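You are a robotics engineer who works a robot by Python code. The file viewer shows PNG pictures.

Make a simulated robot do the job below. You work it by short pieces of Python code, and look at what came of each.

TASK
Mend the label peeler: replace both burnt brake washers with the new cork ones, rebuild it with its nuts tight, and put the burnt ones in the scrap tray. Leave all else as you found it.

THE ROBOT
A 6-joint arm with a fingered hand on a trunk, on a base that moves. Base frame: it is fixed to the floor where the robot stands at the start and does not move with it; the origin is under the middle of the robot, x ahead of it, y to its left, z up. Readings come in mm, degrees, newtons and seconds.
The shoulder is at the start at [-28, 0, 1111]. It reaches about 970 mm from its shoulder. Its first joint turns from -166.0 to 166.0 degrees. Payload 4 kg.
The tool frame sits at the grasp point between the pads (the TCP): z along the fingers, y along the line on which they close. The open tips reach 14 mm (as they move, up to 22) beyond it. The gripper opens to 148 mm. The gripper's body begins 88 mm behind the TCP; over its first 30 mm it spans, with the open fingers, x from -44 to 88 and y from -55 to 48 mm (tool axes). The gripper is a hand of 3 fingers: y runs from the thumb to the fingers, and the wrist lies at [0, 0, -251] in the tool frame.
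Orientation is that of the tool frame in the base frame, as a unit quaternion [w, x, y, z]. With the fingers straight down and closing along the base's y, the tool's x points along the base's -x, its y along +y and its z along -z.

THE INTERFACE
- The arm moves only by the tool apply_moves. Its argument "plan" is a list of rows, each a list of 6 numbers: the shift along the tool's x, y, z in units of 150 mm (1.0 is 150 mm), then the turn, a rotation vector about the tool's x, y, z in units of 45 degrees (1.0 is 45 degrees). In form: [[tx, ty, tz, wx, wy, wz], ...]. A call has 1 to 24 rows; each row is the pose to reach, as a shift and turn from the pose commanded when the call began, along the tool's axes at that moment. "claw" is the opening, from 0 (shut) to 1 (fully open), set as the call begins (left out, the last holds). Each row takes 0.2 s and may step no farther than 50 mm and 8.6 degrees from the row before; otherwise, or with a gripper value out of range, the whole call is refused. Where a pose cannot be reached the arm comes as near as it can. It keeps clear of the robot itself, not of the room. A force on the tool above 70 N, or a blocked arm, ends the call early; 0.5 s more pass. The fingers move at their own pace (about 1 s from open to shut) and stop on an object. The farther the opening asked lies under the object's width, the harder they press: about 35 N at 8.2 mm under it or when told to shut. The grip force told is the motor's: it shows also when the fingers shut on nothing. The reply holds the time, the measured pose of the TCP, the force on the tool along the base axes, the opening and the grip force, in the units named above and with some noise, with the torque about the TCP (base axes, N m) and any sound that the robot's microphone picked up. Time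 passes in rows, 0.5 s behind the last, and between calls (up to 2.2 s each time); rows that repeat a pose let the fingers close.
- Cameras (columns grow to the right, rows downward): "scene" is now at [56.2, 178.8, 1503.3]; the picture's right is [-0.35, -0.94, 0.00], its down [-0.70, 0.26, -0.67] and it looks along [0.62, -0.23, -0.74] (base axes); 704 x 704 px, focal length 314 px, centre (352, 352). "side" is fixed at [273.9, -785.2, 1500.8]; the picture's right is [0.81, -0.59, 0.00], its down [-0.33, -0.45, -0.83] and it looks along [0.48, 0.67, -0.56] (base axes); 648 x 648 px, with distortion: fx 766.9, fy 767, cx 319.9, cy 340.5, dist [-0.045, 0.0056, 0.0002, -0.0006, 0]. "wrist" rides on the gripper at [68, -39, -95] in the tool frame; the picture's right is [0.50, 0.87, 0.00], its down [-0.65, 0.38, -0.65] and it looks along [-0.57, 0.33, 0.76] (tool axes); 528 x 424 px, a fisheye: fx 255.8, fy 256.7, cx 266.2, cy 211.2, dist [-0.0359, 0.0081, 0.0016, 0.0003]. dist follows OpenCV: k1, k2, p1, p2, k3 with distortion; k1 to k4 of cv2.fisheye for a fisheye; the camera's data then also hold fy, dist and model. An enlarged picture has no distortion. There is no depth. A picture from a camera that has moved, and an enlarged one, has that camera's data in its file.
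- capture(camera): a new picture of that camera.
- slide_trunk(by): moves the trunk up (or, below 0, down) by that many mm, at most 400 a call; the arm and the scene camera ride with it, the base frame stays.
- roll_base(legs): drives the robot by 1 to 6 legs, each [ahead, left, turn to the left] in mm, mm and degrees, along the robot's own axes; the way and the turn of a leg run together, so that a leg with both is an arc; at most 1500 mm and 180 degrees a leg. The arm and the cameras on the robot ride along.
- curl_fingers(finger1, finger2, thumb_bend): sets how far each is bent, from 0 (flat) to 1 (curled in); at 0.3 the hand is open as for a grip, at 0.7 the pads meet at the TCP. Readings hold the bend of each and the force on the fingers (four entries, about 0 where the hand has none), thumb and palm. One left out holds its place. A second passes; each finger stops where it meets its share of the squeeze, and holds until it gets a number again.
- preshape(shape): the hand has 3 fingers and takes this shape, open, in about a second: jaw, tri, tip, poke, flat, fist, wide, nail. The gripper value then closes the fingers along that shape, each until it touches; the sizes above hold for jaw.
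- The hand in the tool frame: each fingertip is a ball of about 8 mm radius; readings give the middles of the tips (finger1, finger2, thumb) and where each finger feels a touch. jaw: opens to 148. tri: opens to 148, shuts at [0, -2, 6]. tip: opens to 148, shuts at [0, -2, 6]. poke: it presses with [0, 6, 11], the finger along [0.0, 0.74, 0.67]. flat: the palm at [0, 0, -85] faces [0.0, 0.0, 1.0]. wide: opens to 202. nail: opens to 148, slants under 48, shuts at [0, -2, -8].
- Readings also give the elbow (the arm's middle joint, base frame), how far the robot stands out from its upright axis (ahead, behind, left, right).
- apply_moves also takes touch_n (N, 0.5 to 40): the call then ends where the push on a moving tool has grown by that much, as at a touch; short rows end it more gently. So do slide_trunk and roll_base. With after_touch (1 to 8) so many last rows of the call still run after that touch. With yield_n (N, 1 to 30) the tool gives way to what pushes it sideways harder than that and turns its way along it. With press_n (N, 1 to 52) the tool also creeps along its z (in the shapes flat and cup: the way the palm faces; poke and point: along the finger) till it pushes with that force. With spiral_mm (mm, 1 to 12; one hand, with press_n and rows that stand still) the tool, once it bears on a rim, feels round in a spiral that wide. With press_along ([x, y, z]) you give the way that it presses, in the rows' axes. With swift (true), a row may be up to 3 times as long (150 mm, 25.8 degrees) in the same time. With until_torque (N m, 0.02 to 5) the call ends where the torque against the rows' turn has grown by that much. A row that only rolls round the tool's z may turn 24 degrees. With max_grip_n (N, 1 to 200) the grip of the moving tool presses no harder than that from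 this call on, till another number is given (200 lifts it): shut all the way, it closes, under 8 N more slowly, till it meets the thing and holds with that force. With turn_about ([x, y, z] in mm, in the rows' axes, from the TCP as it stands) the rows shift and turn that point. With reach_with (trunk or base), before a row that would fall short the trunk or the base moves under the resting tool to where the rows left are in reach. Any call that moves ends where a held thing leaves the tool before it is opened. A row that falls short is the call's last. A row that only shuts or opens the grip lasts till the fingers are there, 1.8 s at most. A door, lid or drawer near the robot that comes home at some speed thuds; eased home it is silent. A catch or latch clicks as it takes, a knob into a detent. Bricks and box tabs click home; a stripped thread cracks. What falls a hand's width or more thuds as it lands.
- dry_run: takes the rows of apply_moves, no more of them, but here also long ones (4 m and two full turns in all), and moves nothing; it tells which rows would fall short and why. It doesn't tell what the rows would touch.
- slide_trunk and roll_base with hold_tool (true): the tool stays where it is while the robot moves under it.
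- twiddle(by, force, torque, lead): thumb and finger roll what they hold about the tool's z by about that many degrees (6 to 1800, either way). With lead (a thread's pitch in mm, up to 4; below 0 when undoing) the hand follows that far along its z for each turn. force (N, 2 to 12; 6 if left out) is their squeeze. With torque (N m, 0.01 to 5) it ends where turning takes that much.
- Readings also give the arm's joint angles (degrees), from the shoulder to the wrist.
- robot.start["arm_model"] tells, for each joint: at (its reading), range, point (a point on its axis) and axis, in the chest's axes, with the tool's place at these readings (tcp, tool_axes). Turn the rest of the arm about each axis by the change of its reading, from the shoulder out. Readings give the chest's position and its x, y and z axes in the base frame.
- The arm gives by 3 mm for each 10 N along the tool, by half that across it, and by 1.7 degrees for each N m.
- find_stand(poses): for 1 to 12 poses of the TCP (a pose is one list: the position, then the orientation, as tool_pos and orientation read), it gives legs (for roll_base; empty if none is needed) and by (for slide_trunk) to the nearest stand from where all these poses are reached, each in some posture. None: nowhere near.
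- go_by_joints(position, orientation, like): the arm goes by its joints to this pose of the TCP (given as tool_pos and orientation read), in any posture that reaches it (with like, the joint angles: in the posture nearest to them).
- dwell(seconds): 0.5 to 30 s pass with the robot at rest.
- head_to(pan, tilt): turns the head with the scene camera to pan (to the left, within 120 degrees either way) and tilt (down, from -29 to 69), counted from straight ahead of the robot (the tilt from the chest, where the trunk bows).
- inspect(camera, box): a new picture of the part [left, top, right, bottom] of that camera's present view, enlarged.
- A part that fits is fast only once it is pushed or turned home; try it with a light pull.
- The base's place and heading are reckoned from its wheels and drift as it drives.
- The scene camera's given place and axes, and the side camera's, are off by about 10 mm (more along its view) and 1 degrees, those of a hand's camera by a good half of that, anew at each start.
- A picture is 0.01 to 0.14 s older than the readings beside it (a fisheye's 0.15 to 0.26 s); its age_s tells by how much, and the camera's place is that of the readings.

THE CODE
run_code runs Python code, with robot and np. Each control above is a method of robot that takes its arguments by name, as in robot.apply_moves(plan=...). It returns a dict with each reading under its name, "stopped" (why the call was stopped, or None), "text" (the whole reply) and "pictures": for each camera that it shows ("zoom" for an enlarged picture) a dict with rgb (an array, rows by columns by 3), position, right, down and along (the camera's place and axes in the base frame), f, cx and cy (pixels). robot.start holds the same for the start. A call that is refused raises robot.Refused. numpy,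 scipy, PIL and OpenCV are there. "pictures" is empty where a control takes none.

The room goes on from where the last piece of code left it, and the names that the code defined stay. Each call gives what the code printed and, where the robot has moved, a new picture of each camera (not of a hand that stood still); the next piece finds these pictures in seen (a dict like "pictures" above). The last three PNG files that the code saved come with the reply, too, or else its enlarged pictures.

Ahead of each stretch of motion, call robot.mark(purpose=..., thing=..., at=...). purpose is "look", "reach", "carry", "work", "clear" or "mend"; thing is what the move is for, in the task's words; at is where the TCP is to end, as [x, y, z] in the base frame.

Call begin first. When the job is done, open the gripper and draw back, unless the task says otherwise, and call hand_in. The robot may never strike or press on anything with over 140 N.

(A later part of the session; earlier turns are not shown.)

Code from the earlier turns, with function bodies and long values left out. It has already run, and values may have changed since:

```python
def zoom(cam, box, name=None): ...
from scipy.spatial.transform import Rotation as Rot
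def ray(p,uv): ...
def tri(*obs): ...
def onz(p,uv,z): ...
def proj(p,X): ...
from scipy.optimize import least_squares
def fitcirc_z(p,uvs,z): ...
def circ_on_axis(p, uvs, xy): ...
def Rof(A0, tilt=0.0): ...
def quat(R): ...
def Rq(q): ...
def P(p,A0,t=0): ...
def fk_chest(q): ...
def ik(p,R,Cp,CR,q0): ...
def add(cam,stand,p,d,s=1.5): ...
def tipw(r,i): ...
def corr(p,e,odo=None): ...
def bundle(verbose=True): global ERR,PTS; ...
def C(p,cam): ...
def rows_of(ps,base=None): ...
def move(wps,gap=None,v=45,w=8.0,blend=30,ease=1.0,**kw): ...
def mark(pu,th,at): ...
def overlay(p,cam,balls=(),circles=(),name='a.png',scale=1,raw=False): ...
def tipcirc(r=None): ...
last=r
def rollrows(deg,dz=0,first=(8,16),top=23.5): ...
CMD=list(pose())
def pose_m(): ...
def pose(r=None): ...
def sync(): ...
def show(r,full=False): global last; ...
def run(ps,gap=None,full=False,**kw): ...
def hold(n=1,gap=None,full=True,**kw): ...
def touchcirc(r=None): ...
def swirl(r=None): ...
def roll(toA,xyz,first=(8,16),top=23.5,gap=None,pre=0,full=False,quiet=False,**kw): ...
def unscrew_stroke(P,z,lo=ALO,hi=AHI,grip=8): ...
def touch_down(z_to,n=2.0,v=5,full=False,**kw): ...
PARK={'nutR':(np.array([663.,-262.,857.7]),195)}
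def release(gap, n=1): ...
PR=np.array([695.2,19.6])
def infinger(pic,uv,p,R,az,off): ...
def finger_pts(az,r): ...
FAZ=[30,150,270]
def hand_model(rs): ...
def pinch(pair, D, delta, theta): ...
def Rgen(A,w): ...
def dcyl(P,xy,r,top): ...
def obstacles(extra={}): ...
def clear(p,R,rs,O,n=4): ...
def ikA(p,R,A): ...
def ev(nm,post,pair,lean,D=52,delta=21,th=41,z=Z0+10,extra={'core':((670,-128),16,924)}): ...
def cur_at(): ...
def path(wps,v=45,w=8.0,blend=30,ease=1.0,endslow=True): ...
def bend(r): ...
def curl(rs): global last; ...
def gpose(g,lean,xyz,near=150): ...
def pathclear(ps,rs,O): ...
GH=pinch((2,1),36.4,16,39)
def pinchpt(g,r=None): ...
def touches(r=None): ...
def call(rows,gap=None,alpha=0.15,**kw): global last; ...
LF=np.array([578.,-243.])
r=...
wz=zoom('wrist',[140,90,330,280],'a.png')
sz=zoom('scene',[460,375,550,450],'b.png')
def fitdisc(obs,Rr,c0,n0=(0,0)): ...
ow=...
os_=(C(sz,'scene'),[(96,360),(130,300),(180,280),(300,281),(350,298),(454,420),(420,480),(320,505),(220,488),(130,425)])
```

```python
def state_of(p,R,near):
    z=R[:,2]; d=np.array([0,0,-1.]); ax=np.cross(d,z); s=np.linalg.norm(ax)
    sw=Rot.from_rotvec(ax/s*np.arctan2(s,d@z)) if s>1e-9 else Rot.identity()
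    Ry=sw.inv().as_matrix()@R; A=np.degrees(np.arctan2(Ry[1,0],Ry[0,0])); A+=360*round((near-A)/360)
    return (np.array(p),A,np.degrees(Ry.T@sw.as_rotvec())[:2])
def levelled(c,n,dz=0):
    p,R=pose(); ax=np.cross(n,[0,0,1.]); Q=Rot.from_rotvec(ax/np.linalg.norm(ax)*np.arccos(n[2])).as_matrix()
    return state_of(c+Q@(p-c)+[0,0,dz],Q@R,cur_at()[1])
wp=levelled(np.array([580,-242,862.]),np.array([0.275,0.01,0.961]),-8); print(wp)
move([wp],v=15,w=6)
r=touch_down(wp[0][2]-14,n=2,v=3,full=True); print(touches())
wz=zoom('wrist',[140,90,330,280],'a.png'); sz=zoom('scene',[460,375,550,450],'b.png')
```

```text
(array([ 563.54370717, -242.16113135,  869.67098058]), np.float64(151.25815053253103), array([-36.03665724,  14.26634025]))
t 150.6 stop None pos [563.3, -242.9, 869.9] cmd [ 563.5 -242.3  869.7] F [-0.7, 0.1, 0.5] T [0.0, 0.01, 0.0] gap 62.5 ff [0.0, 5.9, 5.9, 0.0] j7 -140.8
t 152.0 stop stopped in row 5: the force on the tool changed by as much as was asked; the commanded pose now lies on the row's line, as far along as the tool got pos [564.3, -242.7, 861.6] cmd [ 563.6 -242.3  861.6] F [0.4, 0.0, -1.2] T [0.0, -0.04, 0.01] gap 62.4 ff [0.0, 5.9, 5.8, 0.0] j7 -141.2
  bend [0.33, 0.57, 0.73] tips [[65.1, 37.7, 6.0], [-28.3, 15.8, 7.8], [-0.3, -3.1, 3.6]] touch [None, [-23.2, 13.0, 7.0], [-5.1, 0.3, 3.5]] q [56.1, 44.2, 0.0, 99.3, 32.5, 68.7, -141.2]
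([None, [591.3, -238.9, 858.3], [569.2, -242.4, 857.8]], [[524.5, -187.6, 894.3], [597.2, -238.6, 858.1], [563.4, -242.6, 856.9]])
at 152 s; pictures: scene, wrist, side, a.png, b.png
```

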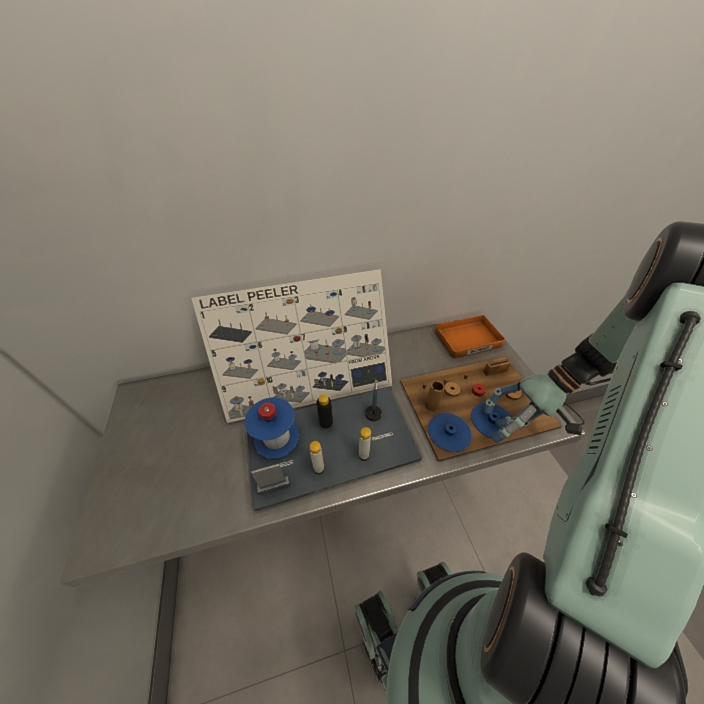

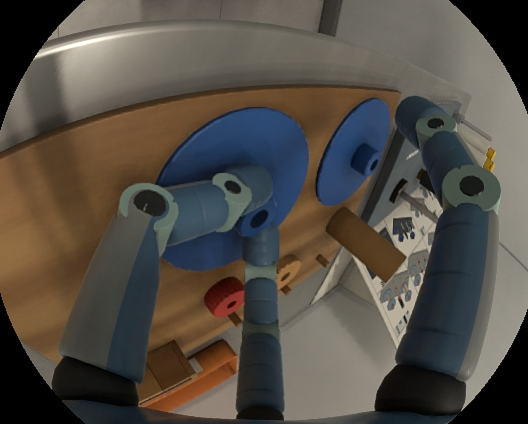

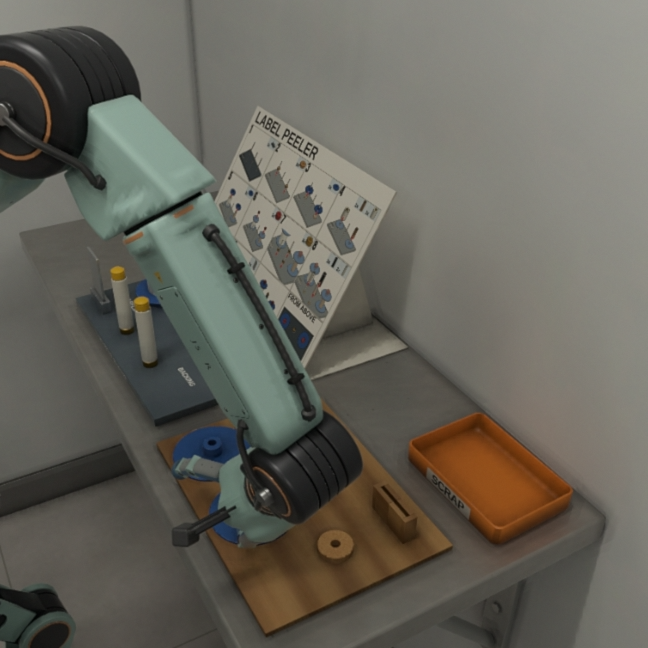

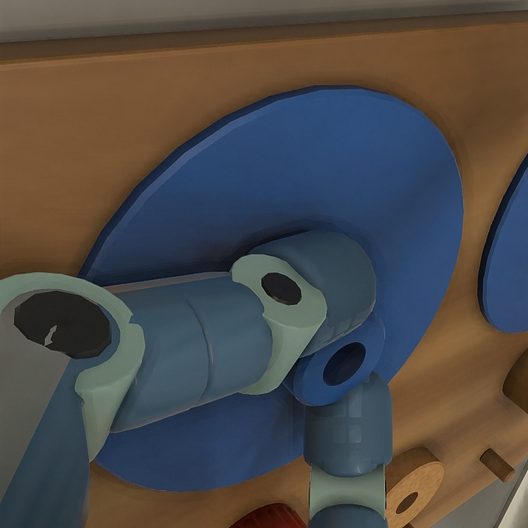

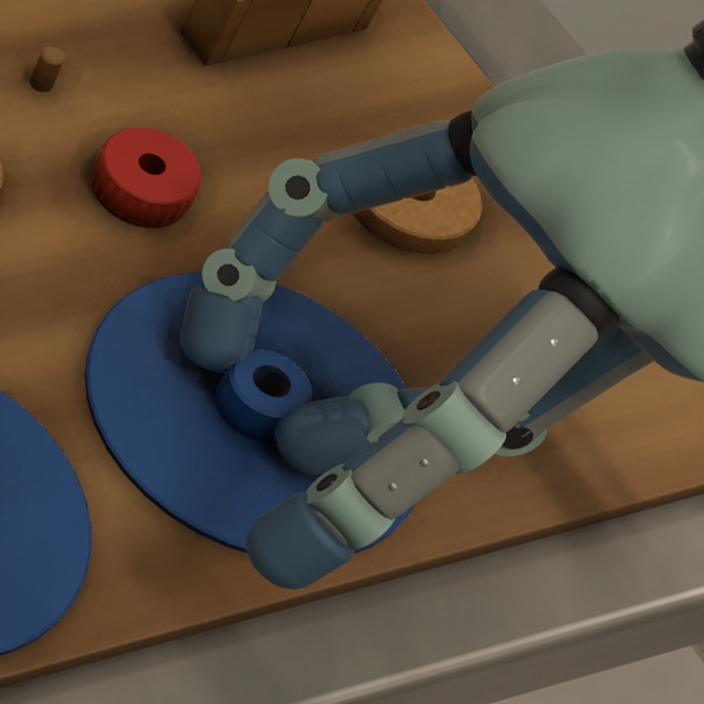

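```python
PARK['lfR']=(np.array([580.,-241.,861.5]),180)
mark('clear','right lower flange',[564,-242,920])
curl([None,48,8])
GW=pinch((2,1),51.3,21,41); print(GW)
def abdir(g,lean):
    p,A,w=gpose(g,lean,[0,0,0]); e=lambda i:np.array([np.cos(np.radians(FAZ[i])),np.sin(np.radians(FAZ[i])),0])
    d=Rgen(A,w)@(g['rB']*e(g['pair'][1])-g['rA']*e(g['pair'][0])); return d/np.linalg.norm(d)
ab=abdir(GW,283); print(ab)
PRt=np.array([694.9,20.2])
p,A,t=cur_at()
mark('reach','right burnt washer',gpose(GW,283,[*PRt,861.5])[0])
wps=[(p+[0,0,75],A,t),gpose(GW,283,[660,-80,1005]),gpose(GW,283,np.r_[PRt,1003]-4*ab)]
ps=path(wps,blend=[35,40]); print(pathclear(ps,[75,48,10],obstacles({'core':((670,-128),16,924),'post':(PR,5,980)})))
run(ps)
curl([None,None,18.5])
move([gpose(GW,283,np.r_[PRt,876]-4*ab)],v=30,full=True); print(touches())
wz=zoom('wrist',[150,110,330,290]); 
overlay(wz,'wrist',[(tipw(last,i),8) for i in (1,2)],[((*PRt,860-2),20)],name='a.png')
sz=zoom('scene',[340,365,420,445],'b.png')
```

```text
t 153.3 stop None pos [563.5, -242.3, 864.0] cmd [ 563.6 -242.3  861.6] F [0.7, 1.2, 5.2] T [0.02, -0.03, -0.01] gap 64.9 ff [0.0, 0.0, 5.3, 0.0] j7 -141.2
  bend [0.33, 0.49, 0.71] tips [[65.1, 37.7, 6.0], [-39.8, 22.6, 8.5], [0.1, -7.1, 5.4]] touch [None, None, [-4.9, -6.5, 13.7]] q [56.2, 44.0, 0.0, 99.2, 32.5, 69.0, -141.2]
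  r [75.2 45.8  7.1]
{'rA': np.float64(18.491033096459326), 'rB': np.float64(39.491033096459326), 'c': array([-17.10011894,   0.62724173,   5.5       ]), 'w': array([-27.33352345,  30.55942564]), 'low': np.float64(221.81067135228582), 'pair': (2, 1), 'third': 0}
[ 9.74370065e-01  2.24951054e-01 -6.01792473e-17]
(20.2, 'f1', 'post', 8)
t 155.7 stop None pos [678.5, 24.2, 1013.6] cmd [ 678.2   22.5 1015. ] F [1.4, 0.5, 0.0] T [-0.03, 0.0, 0.0] gap 65.6 ff [0.0, 0.0, 0.0, 0.1] j7 -96.0
t 156.9 stop None pos [677.1, 22.8, 1012.7] cmd [ 678.2   22.5 1015. ] F [0.5, 0.0, 0.2] T [0.02, 0.01, -0.03] gap 71.7 ff [0.0, 0.0, 0.0, 0.0] j7 -96.1
  bend [0.33, 0.48, 0.64] tips [[65.1, 37.7, 6.0], [-42.1, 24.4, 6.1], [0.1, -18.8, 5.4]] touch None q [21.6, 21.6, 0.0, 105.5, 36.8, 75.7, -96.1]
  r [75.2 48.7 18.8]
t 158.4 stop None pos [677.7, 23.3, 888.4] cmd [678.1  22.3 888.3] F [-0.1, 0.1, -0.8] T [-0.03, 0.0, 0.0] gap 72.5 ff [0.1, 0.0, 0.0, 0.0] j7 -105.9
  bend [0.33, 0.48, 0.64] tips [[65.1, 37.7, 6.0], [-42.1, 24.4, 6.1], [0.1, -18.8, 5.4]] touch None q [20.8, 35.3, 0.0, 107.1, 40.7, 63.6, -105.9]
([], [[649.6, 77.8, 932.4], [724.4, 26.5, 873.7], [665.2, 14.5, 876.2]])
at 158 s; pictures: scene, wrist, side, a.png, b.png
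```

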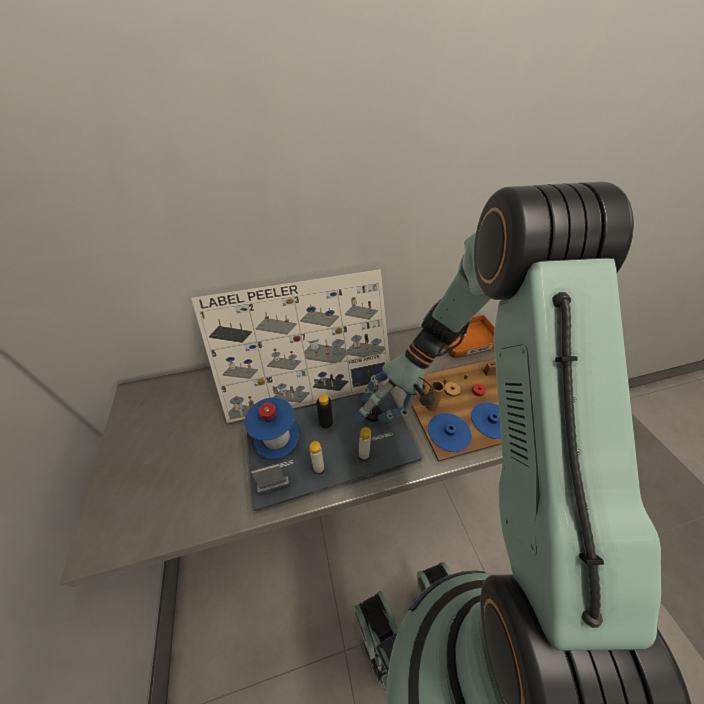

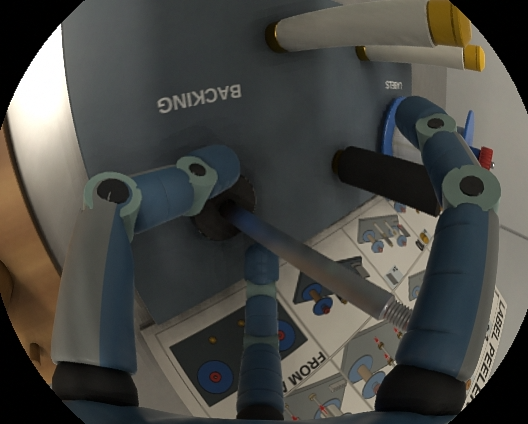

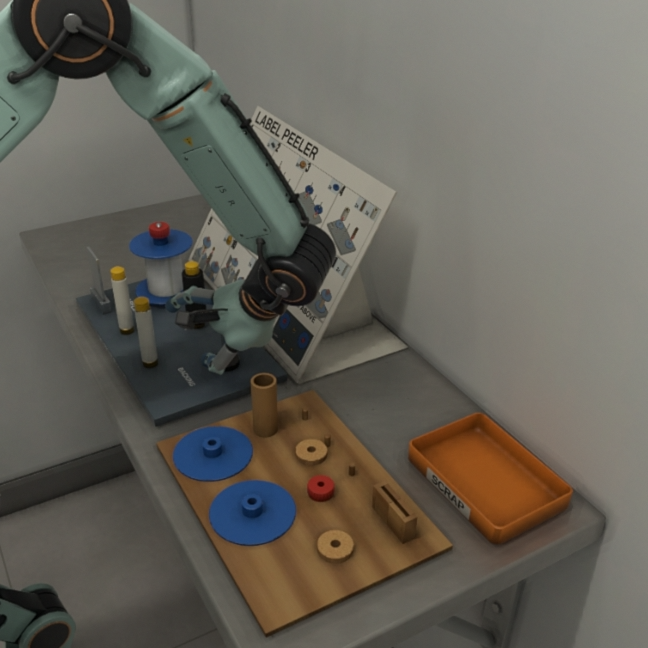

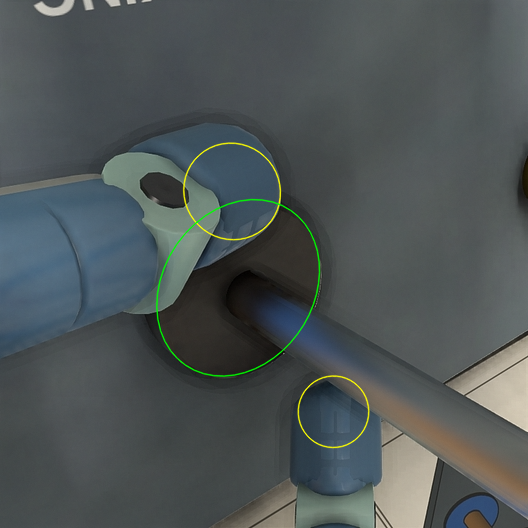

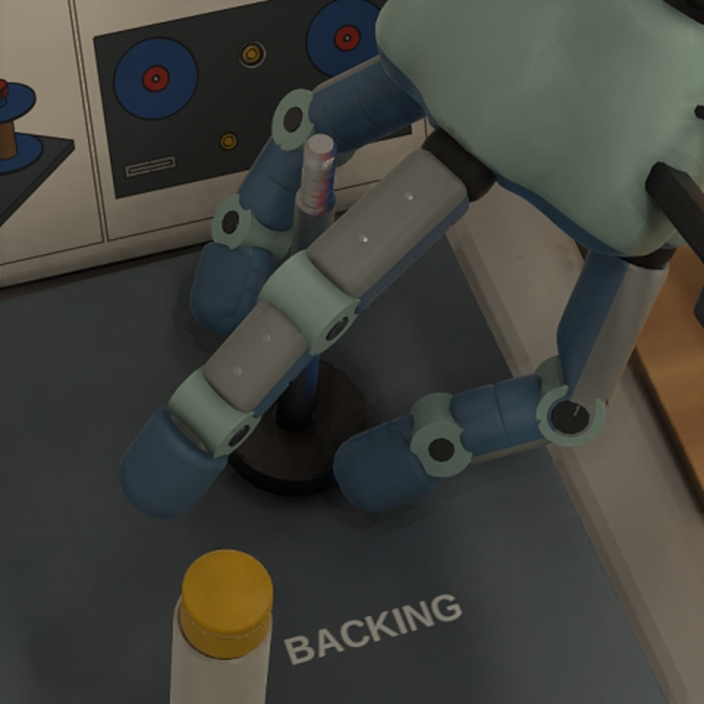

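```python
r=run(path([gpose(GW,283,np.r_[PRt,858]-4*ab)],v=4,ease=0),touch_n=2.0,full=True); print(pinchpt(GW),touches())
zc=pinchpt(GW)[2]
if zc<865.5:
    move([gpose(GW,283,np.r_[PRt,zc-1.2]+0.3*ab)],v=4,full=True); print(touches())
    curl([None,33,None]); print(touches())
zoom('wrist',[150,110,330,290],'a.png'); zoom('side',[190,325,260,395],'b.png');
```

```text
t 160.1 stop stopped in row 5: the force on the tool changed by as much as was asked; the commanded pose now lies on the row's line, as far along as the tool got pos [678.0, 21.1, 875.8] cmd [678.1  22.1 875.7] F [0.2, 0.5, 1.3] T [-0.03, -0.07, 0.02] gap 72.4 ff [0.1, 1.2, 0.0, 0.0] j7 -106.9
  bend [0.33, 0.48, 0.64] tips [[65.1, 37.7, 6.0], [-42.1, 24.4, 6.1], [0.1, -18.8, 5.4]] touch [None, [-45.4, 20.5, 16.1], None] q [20.8, 37.1, 0.0, 106.6, 41.2, 62.4, -106.9]
[691.   19.2 863.5] ([None, [723.4, 26.7, 850.4], None], [[649.8, 75.8, 919.5], [724.7, 24.2, 861.3], [665.6, 12.2, 863.6]])
t 160.9 stop None pos [681.9, 23.8, 874.9] cmd [682.3  23.1 874.5] F [-0.9, -1.7, 3.4] T [0.01, -0.14, -0.07] gap 72.4 ff [0.0, 3.4, 0.0, 0.0] j7 -106.7
  bend [0.33, 0.49, 0.64] tips [[65.1, 37.7, 6.0], [-41.2, 23.4, 4.8], [0.1, -18.8, 5.4]] touch [None, [-44.4, 20.8, 15.6], None] q [20.6, 37.4, 0.0, 106.1, 41.3, 62.5, -106.7]
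([None, [726.8, 29.7, 850.5], None], [[653.7, 78.5, 918.6], [727.5, 25.8, 861.3], [669.5, 14.9, 862.7]])
t 161.8 stop None pos [681.7, 23.0, 874.2] cmd [682.3  23.1 874.5] F [-0.1, -0.1, 0.1] T [-0.01, 0.0, 0.03] gap 72.4 ff [0.1, 0.1, 0.0, 0.0] j7 -106.5
  bend [0.33, 0.52, 0.64] tips [[65.1, 37.7, 6.0], [-35.2, 20.1, 5.3], [0.1, -18.8, 5.4]] touch None q [20.5, 37.5, 0.0, 106.0, 41.3, 62.5, -106.5]
  r [75.2 40.5 18.8]
([], [[653.7, 77.6, 918.1], [720.5, 25.5, 861.7], [669.2, 14.2, 862.0]])
at 162 s; pictures: scene, wrist, side, a.png, b.png
```

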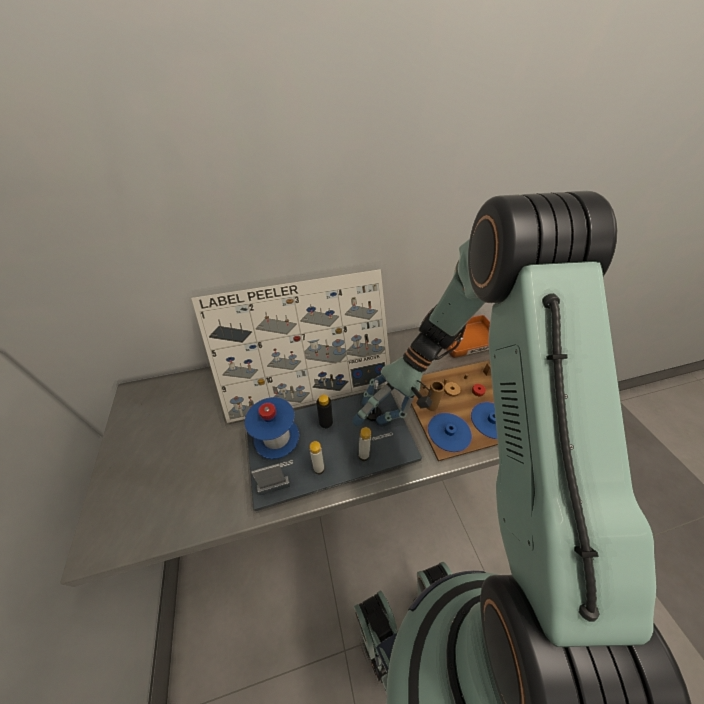

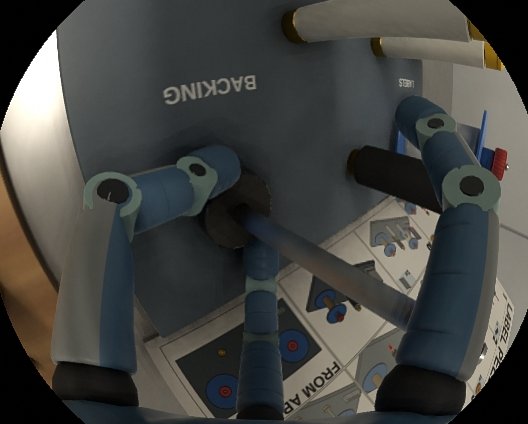

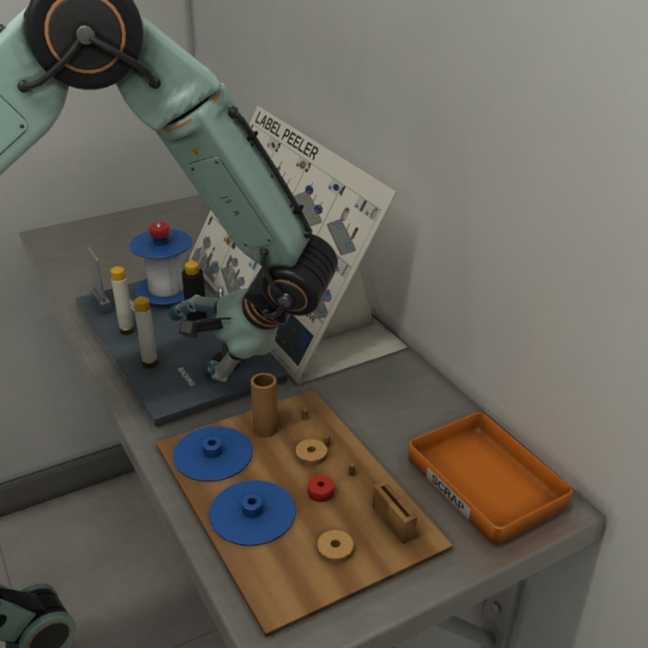

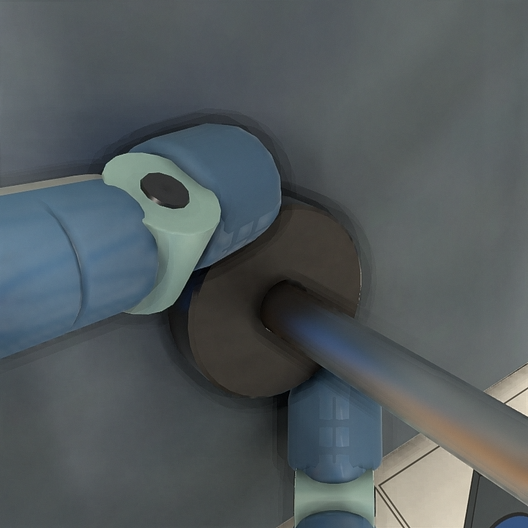

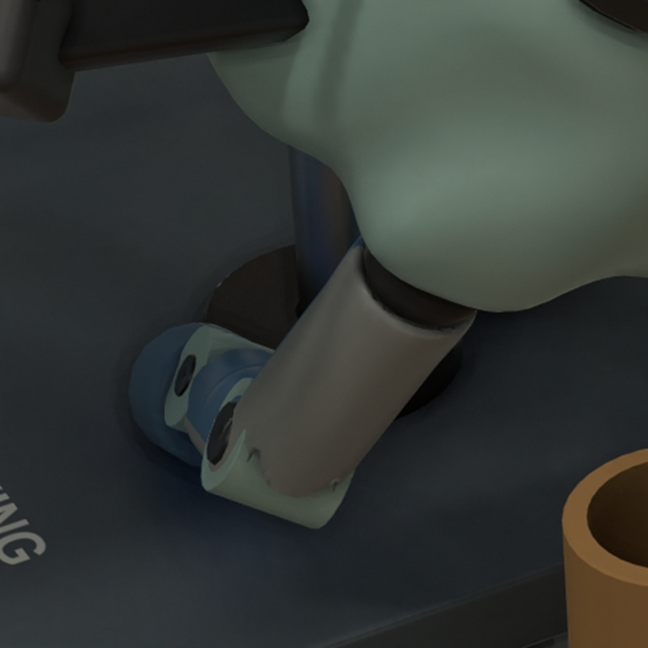

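```python
r=run(path([gpose(GW,283,np.r_[PRt,858]+0.3*ab)],v=2,ease=0),touch_n=3.0,full=True); print(pinchpt(GW),touches())
zoom('wrist',[150,110,330,290],'a.png');
```

```text
t 162.9 stop stopped in row 3: the force on the tool changed by as much as was asked; the commanded pose now lies on the row's line, as far along as the tool got pos [681.7, 22.8, 873.8] cmd [682.3  23.1 873.8] F [0.2, 0.5, 0.7] T [-0.02, 0.02, -0.02] gap 72.1 ff [0.1, 0.1, 1.4, 0.1] j7 -106.5
  bend [0.33, 0.53, 0.64] tips [[65.1, 37.7, 6.0], [-34.0, 20.2, 4.2], [0.1, -18.8, 5.4]] touch [None, None, [-5.2, -21.5, 14.9]] q [20.5, 37.6, 0.0, 105.9, 41.3, 62.5, -106.5]
[695.1  20.2 861.5] ([None, None, [670.3, 16.1, 850.6]], [[653.7, 77.5, 917.7], [719.8, 25.1, 862.7], [669.2, 14.0, 861.6]])
at 163 s; pictures: scene, wrist, side, a.png
```

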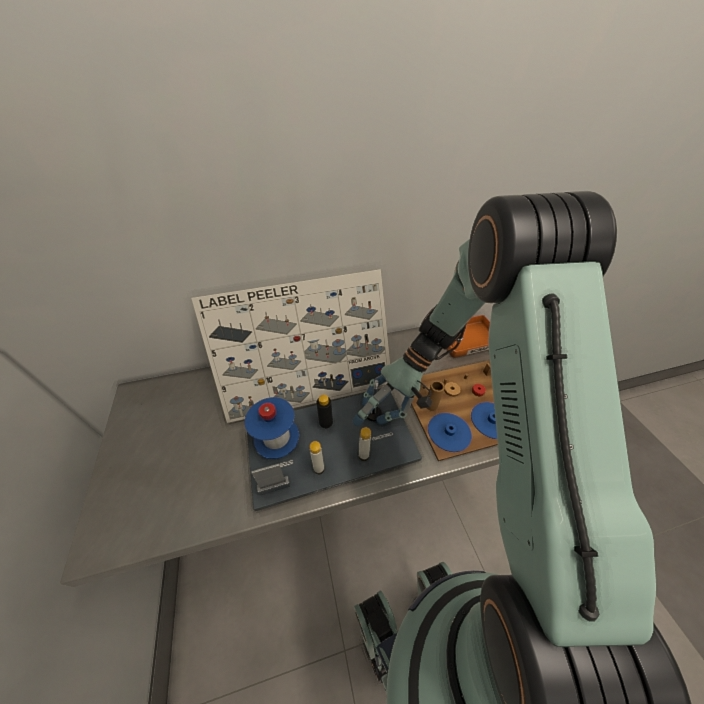

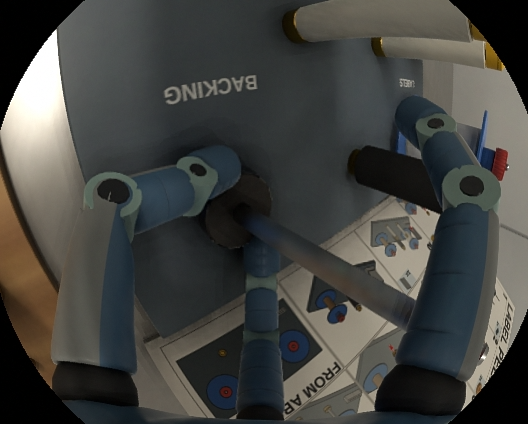

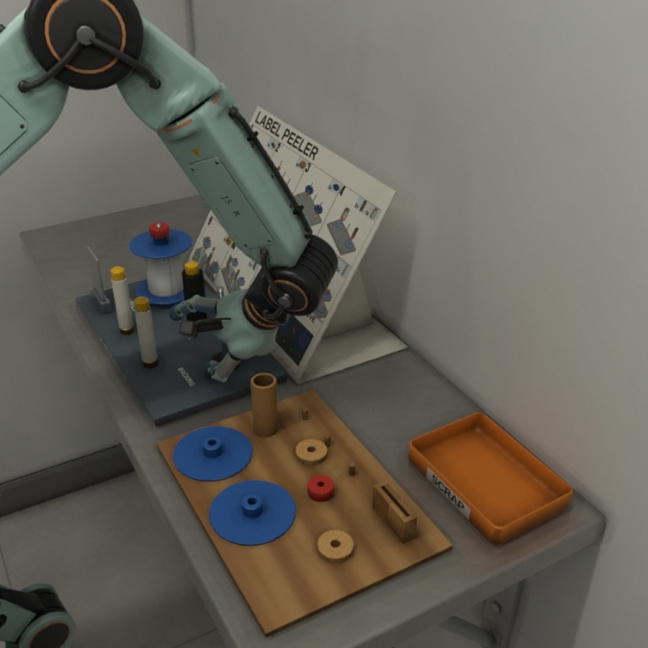

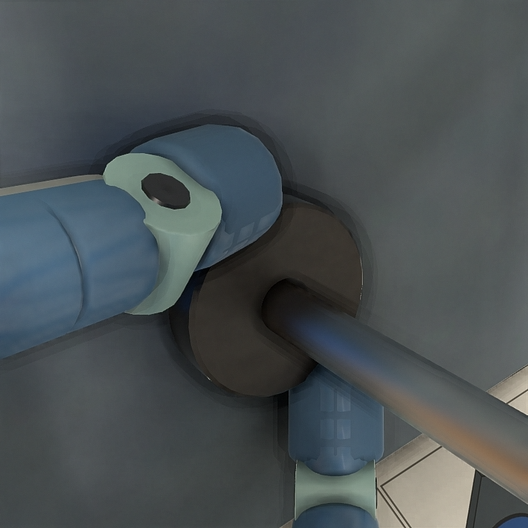

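```python
curl([None,33,13.5]); print(touches())
p,A,t=cur_at()
move([(p+[0,0,-2.0],A,t)],v=3,full=True); print(touches())
zoom('wrist',[150,110,330,290],'a.png');
```

```text
t 164.2 stop None pos [681.7, 23.5, 873.1] cmd [682.3  23.1 873.8] F [1.4, 1.2, 1.1] T [0.02, 0.01, -0.02] gap 67.6 ff [0.1, 1.5, 1.8, 0.0] j7 -106.6
  bend [0.33, 0.55, 0.67] tips [[65.1, 37.7, 6.0], [-30.6, 18.0, 6.1], [-0.2, -12.4, 5.4]] touch [None, [-28.4, 15.4, 7.1], [-3.4, -12.6, 12.0]] q [20.5, 37.6, 0.0, 106.0, 41.3, 62.5, -106.6]
  r [75.2 35.5 12.4]
([None, [712.1, 26.8, 860.5], [674.8, 21.5, 856.9]], [[653.7, 78.2, 917.0], [715.6, 26.9, 861.3], [673.4, 18.7, 863.5]])
t 165.2 stop stopped in row 2: the held thing left the tool; the commanded pose is now the measured one pos [681.3, 22.3, 873.7] cmd [681.3  22.3 873.7] F [-1.9, -0.5, 1.9] T [-0.04, -0.01, 0.0] gap 67.1 ff [0.0, 3.0, 3.9, 0.0] j7 -106.5
  bend [0.33, 0.55, 0.68] tips [[65.1, 37.7, 6.0], [-30.7, 18.3, 6.2], [0.4, -10.9, 4.9]] touch [None, [-30.2, 14.9, 8.6], [-4.9, -11.4, 14.0]] q [20.5, 37.5, 0.0, 105.9, 41.2, 62.6, -106.5]
([None, [712.6, 25.4, 858.9], [676.0, 21.8, 855.8]], [[653.4, 77.1, 917.5], [715.4, 25.9, 861.9], [673.5, 18.5, 865.5]])
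at 165 s; pictures: scene, wrist, side, a.png
```

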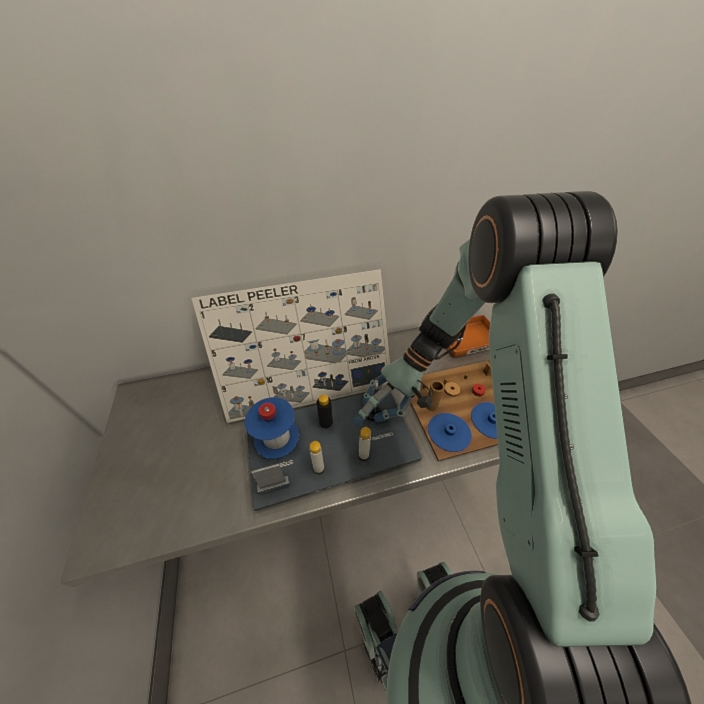

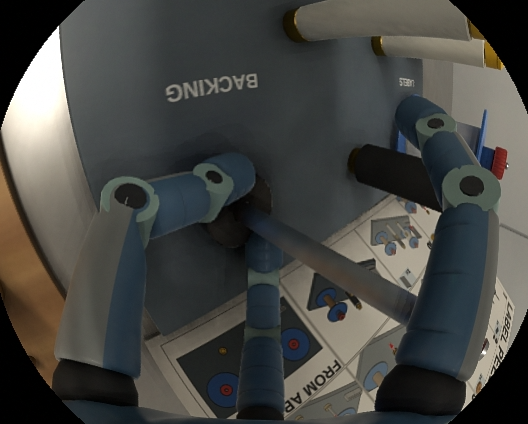

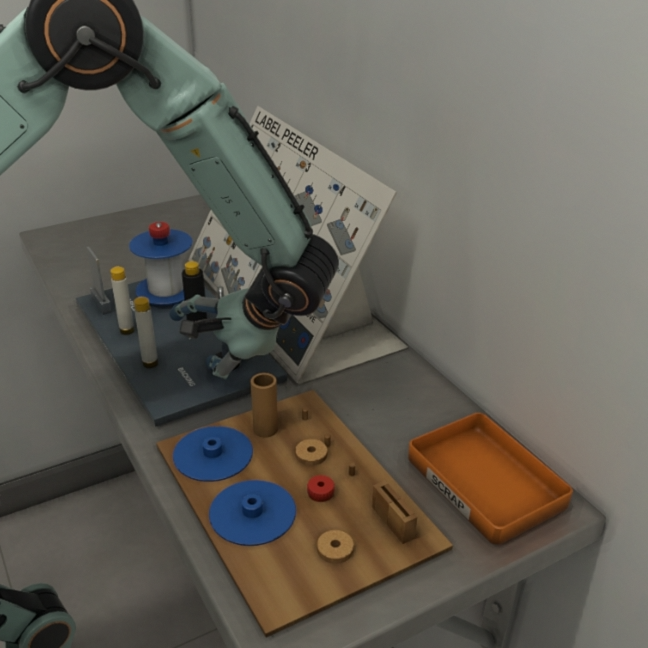

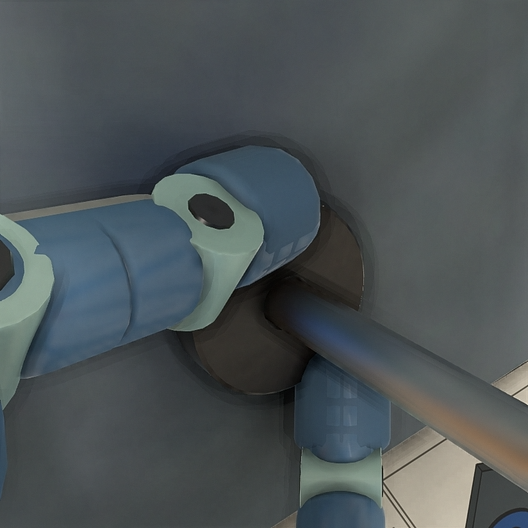

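```python
CMD[0]=np.array([681.8,22.8,873.3])
mark('carry','right burnt washer',[552,-347,866])
p,A,t=cur_at()
move([(p+[0,0,22],A,t)],v=7,full=True); print(touches())
zoom('wrist',[150,110,330,290],'a.png'); zoom('side',[185,315,265,395],'b.png'); zoom('scene',[340,365,420,445],'c.png');
```

```text
t 166.4 stop stopped in row 4: the held thing left the tool; the commanded pose is now the measured one pos [683.9, 23.2, 881.6] cmd [683.9  23.2 881.6] F [1.0, 0.7, 0.4] T [0.01, -0.01, -0.01] gap 68.9 ff [0.0, 0.0, 0.1, 0.0] j7 -105.8
  bend [0.33, 0.57, 0.67] tips [[65.1, 37.7, 6.0], [-28.0, 17.0, 5.9], [-0.1, -13.7, 6.0]] touch None q [20.6, 36.5, 0.0, 106.0, 40.9, 63.3, -105.8]
([], [[655.8, 77.8, 925.5], [715.1, 27.0, 870.8], [674.6, 18.0, 871.1]])
at 166 s; pictures: scene, wrist, side, a.png, b.png, c.png
```

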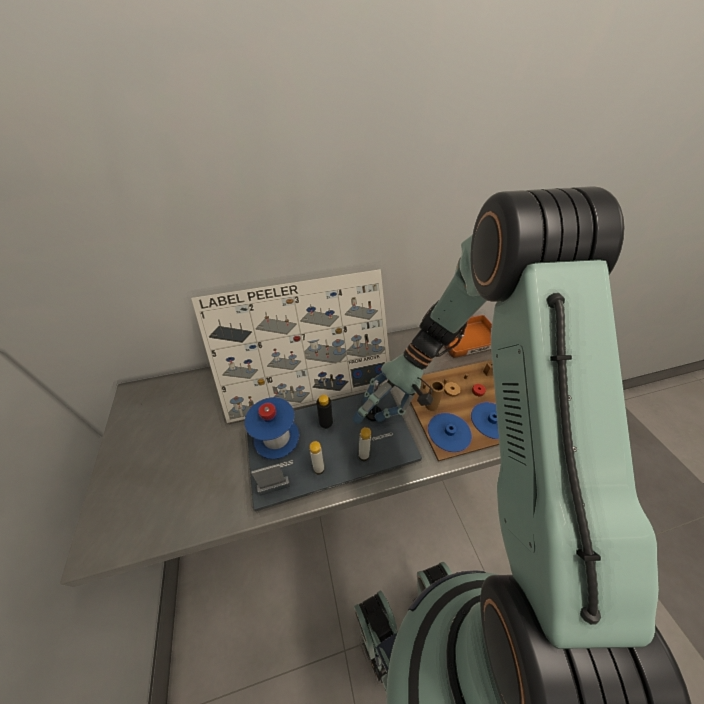

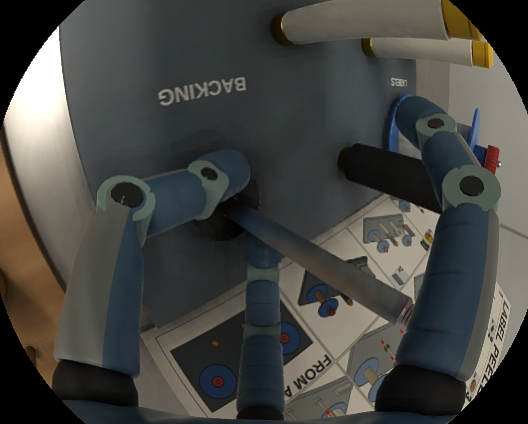

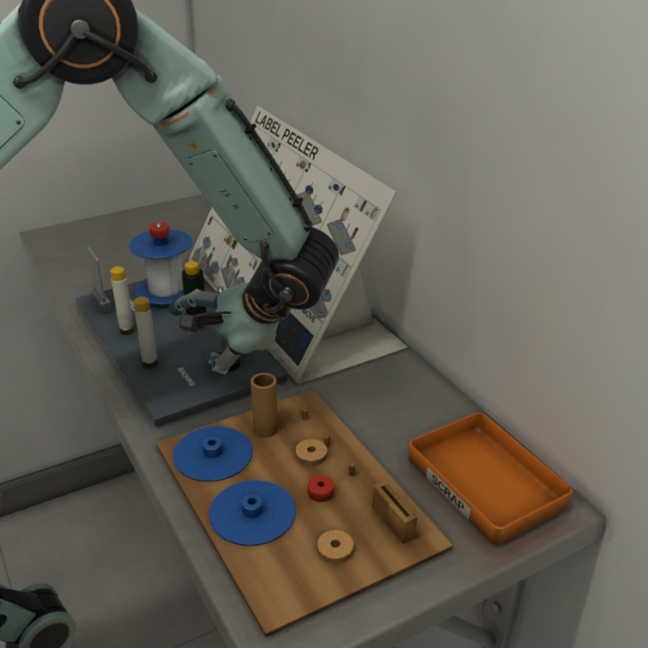

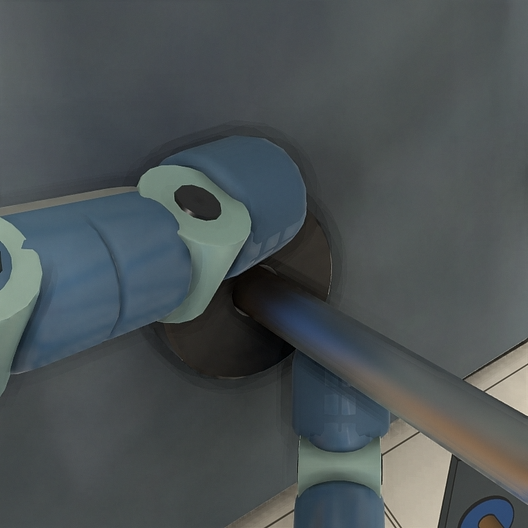

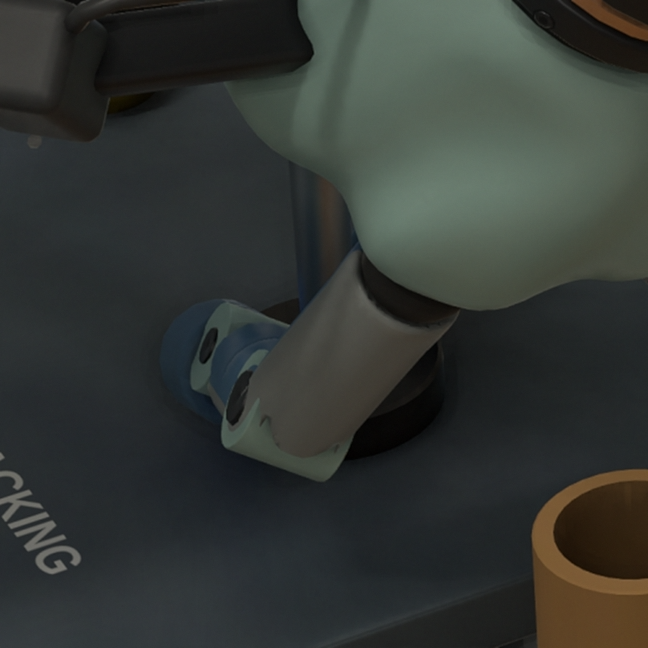

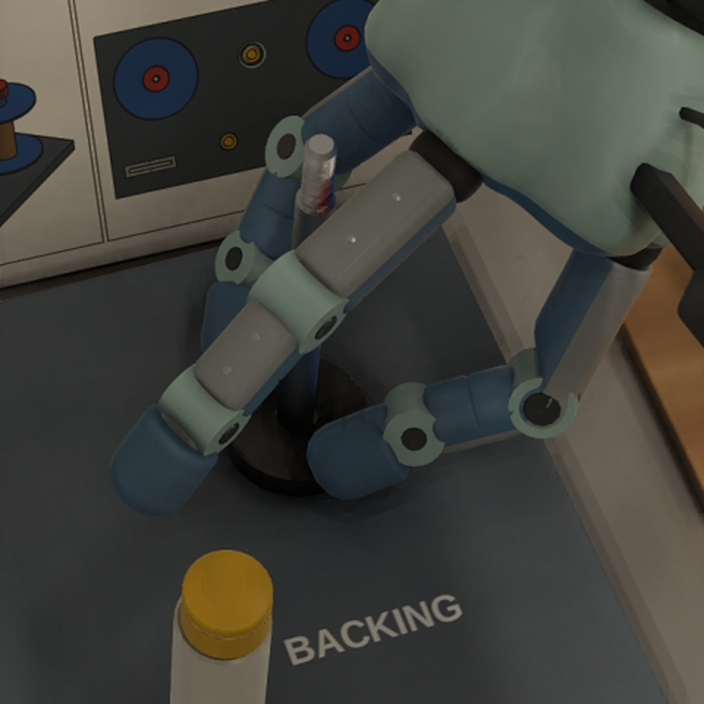

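```python
CMD[0]=np.array([682.4,23.0,881.6])
mark('mend','right burnt washer',gpose(GW,283,[*PRt,861])[0])
curl([None,38,16.5])
GW=pinch((2,1),48.2,21.5,41); print(GW['rA'],GW['rB'])
r=run(path([gpose(GW,283,np.r_[PRt,867]),gpose(GW,283,np.r_[PRt,858])],v=3,ease=0,blend=1),touch_n=5.0,full=True); print(pinchpt(GW),touches())
zoom('wrist',[150,110,330,290],'a.png');
```

```text
t 167.4 stop None pos [683.7, 23.3, 881.6] cmd [682.4  23.  881.6] F [1.1, -0.3, -1.3] T [0.01, 0.0, -0.01] gap 71.1 ff [0.0, 0.0, 0.0, 0.0] j7 -105.8
  bend [0.33, 0.53, 0.65] tips [[65.1, 37.7, 6.0], [-34.1, 19.6, 6.3], [0.6, -17.4, 5.4]] touch None q [20.6, 36.5, 0.0, 106.0, 40.9, 63.3, -105.8]
  r [75.2 39.3 17.4]
16.377338608864676 37.877338608864676
t 169.2 stop stopped in row 5: the force on the tool changed by as much as was asked; the commanded pose now lies on the row's line, as far along as the tool got pos [682.7, 22.4, 873.7] cmd [682.   22.2 873.7] F [0.5, 0.2, 4.0] T [-0.02, -0.04, -0.02] gap 70.8 ff [0.0, 0.7, 1.7, 0.0] j7 -108.1
  bend [0.33, 0.53, 0.65] tips [[65.1, 37.7, 6.0], [-35.8, 20.6, 5.8], [-0.4, -18.4, 6.2]] touch [None, [-36.9, 14.8, 14.1], [-5.6, -18.4, 15.4]] q [20.7, 37.6, 0.0, 106.0, 41.4, 62.4, -108.1]
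[694.9  20.2 862.3] ([None, [718.6, 26.9, 852.0], [673.9, 17.9, 851.1]], [[653.2, 76.4, 917.4], [722.4, 25.9, 861.4], [671.1, 14.0, 860.6]])
at 169 s; pictures: scene, wrist, side, a.png
```

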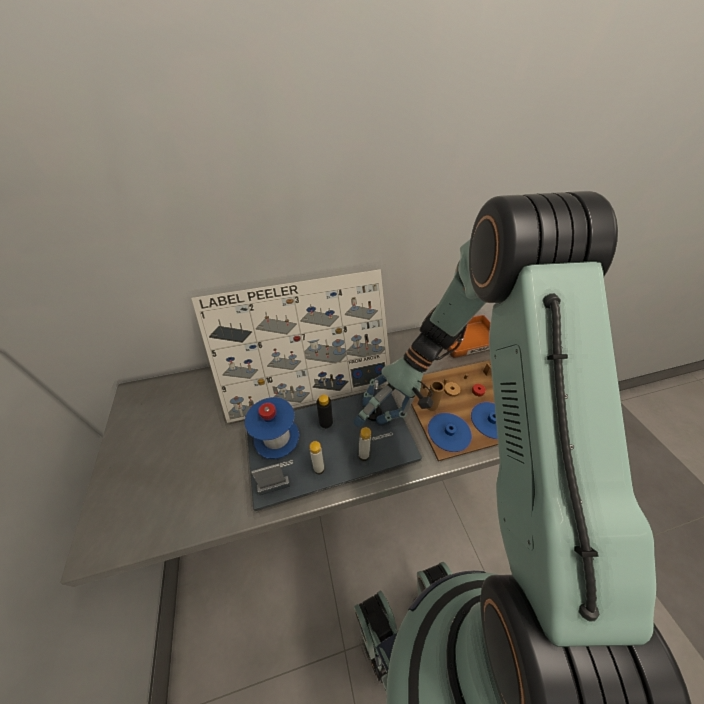

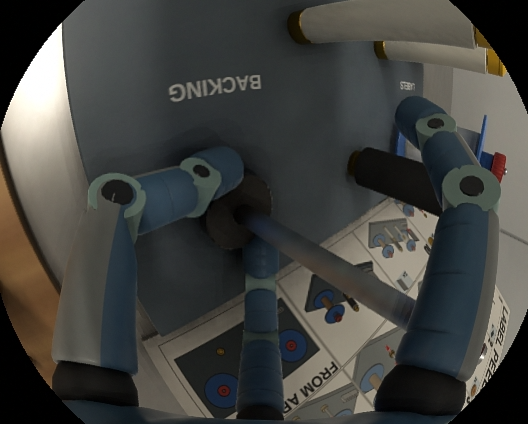

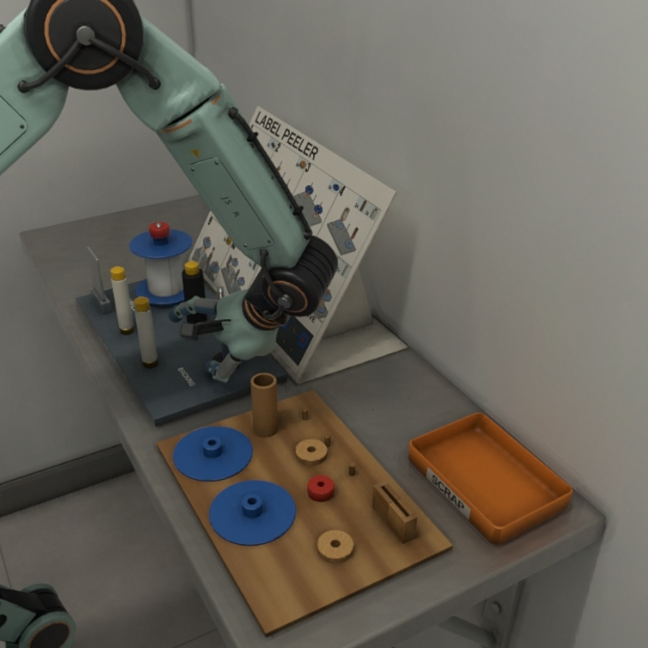

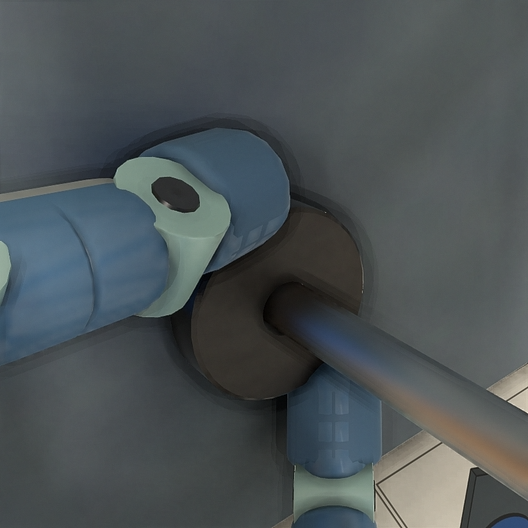

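```python
curl([None,34.5,15]); print(touches())
p,A,t=cur_at()
mark('carry','right burnt washer',[552,-347,866])
move([(p+[0,0,20],A,t)],v=6,full=True); print(touches())
zoom('wrist',[150,110,330,290],'a.png'); zoom('side',[185,315,265,395],'b.png');
```

```text
t 170.5 stop None pos [683.0, 22.7, 873.6] cmd [682.   22.2 873.7] F [0.0, -0.3, 6.3] T [0.0, -0.02, -0.03] gap 70.8 ff [0.0, 0.1, 0.0, 0.0] j7 -108.1
  bend [0.33, 0.55, 0.64] tips [[65.1, 37.7, 6.0], [-31.0, 16.8, 6.2], [-0.4, -18.4, 6.2]] touch None q [20.6, 37.6, 0.0, 106.0, 41.4, 62.4, -108.1]
  r [75.2 35.3 18.4]
([], [[653.5, 76.7, 917.3], [716.6, 25.8, 861.6], [671.4, 14.3, 860.5]])
t 171.9 stop None pos [682.1, 22.8, 893.1] cmd [682.   22.3 893.6] F [-0.4, -0.3, -0.4] T [0.01, 0.0, -0.02] gap 69.8 ff [0.0, 0.0, 0.0, 0.0] j7 -106.5
  bend [0.33, 0.55, 0.66] tips [[65.1, 37.7, 6.0], [-31.6, 17.6, 6.7], [-0.4, -14.9, 5.8]] touch None q [20.7, 35.1, 0.0, 106.3, 40.6, 64.0, -106.5]
([], [[652.6, 76.9, 936.7], [716.6, 26.5, 880.9], [672.7, 16.5, 881.8]])
at 172 s; pictures: scene, wrist, side, a.png, b.png
```

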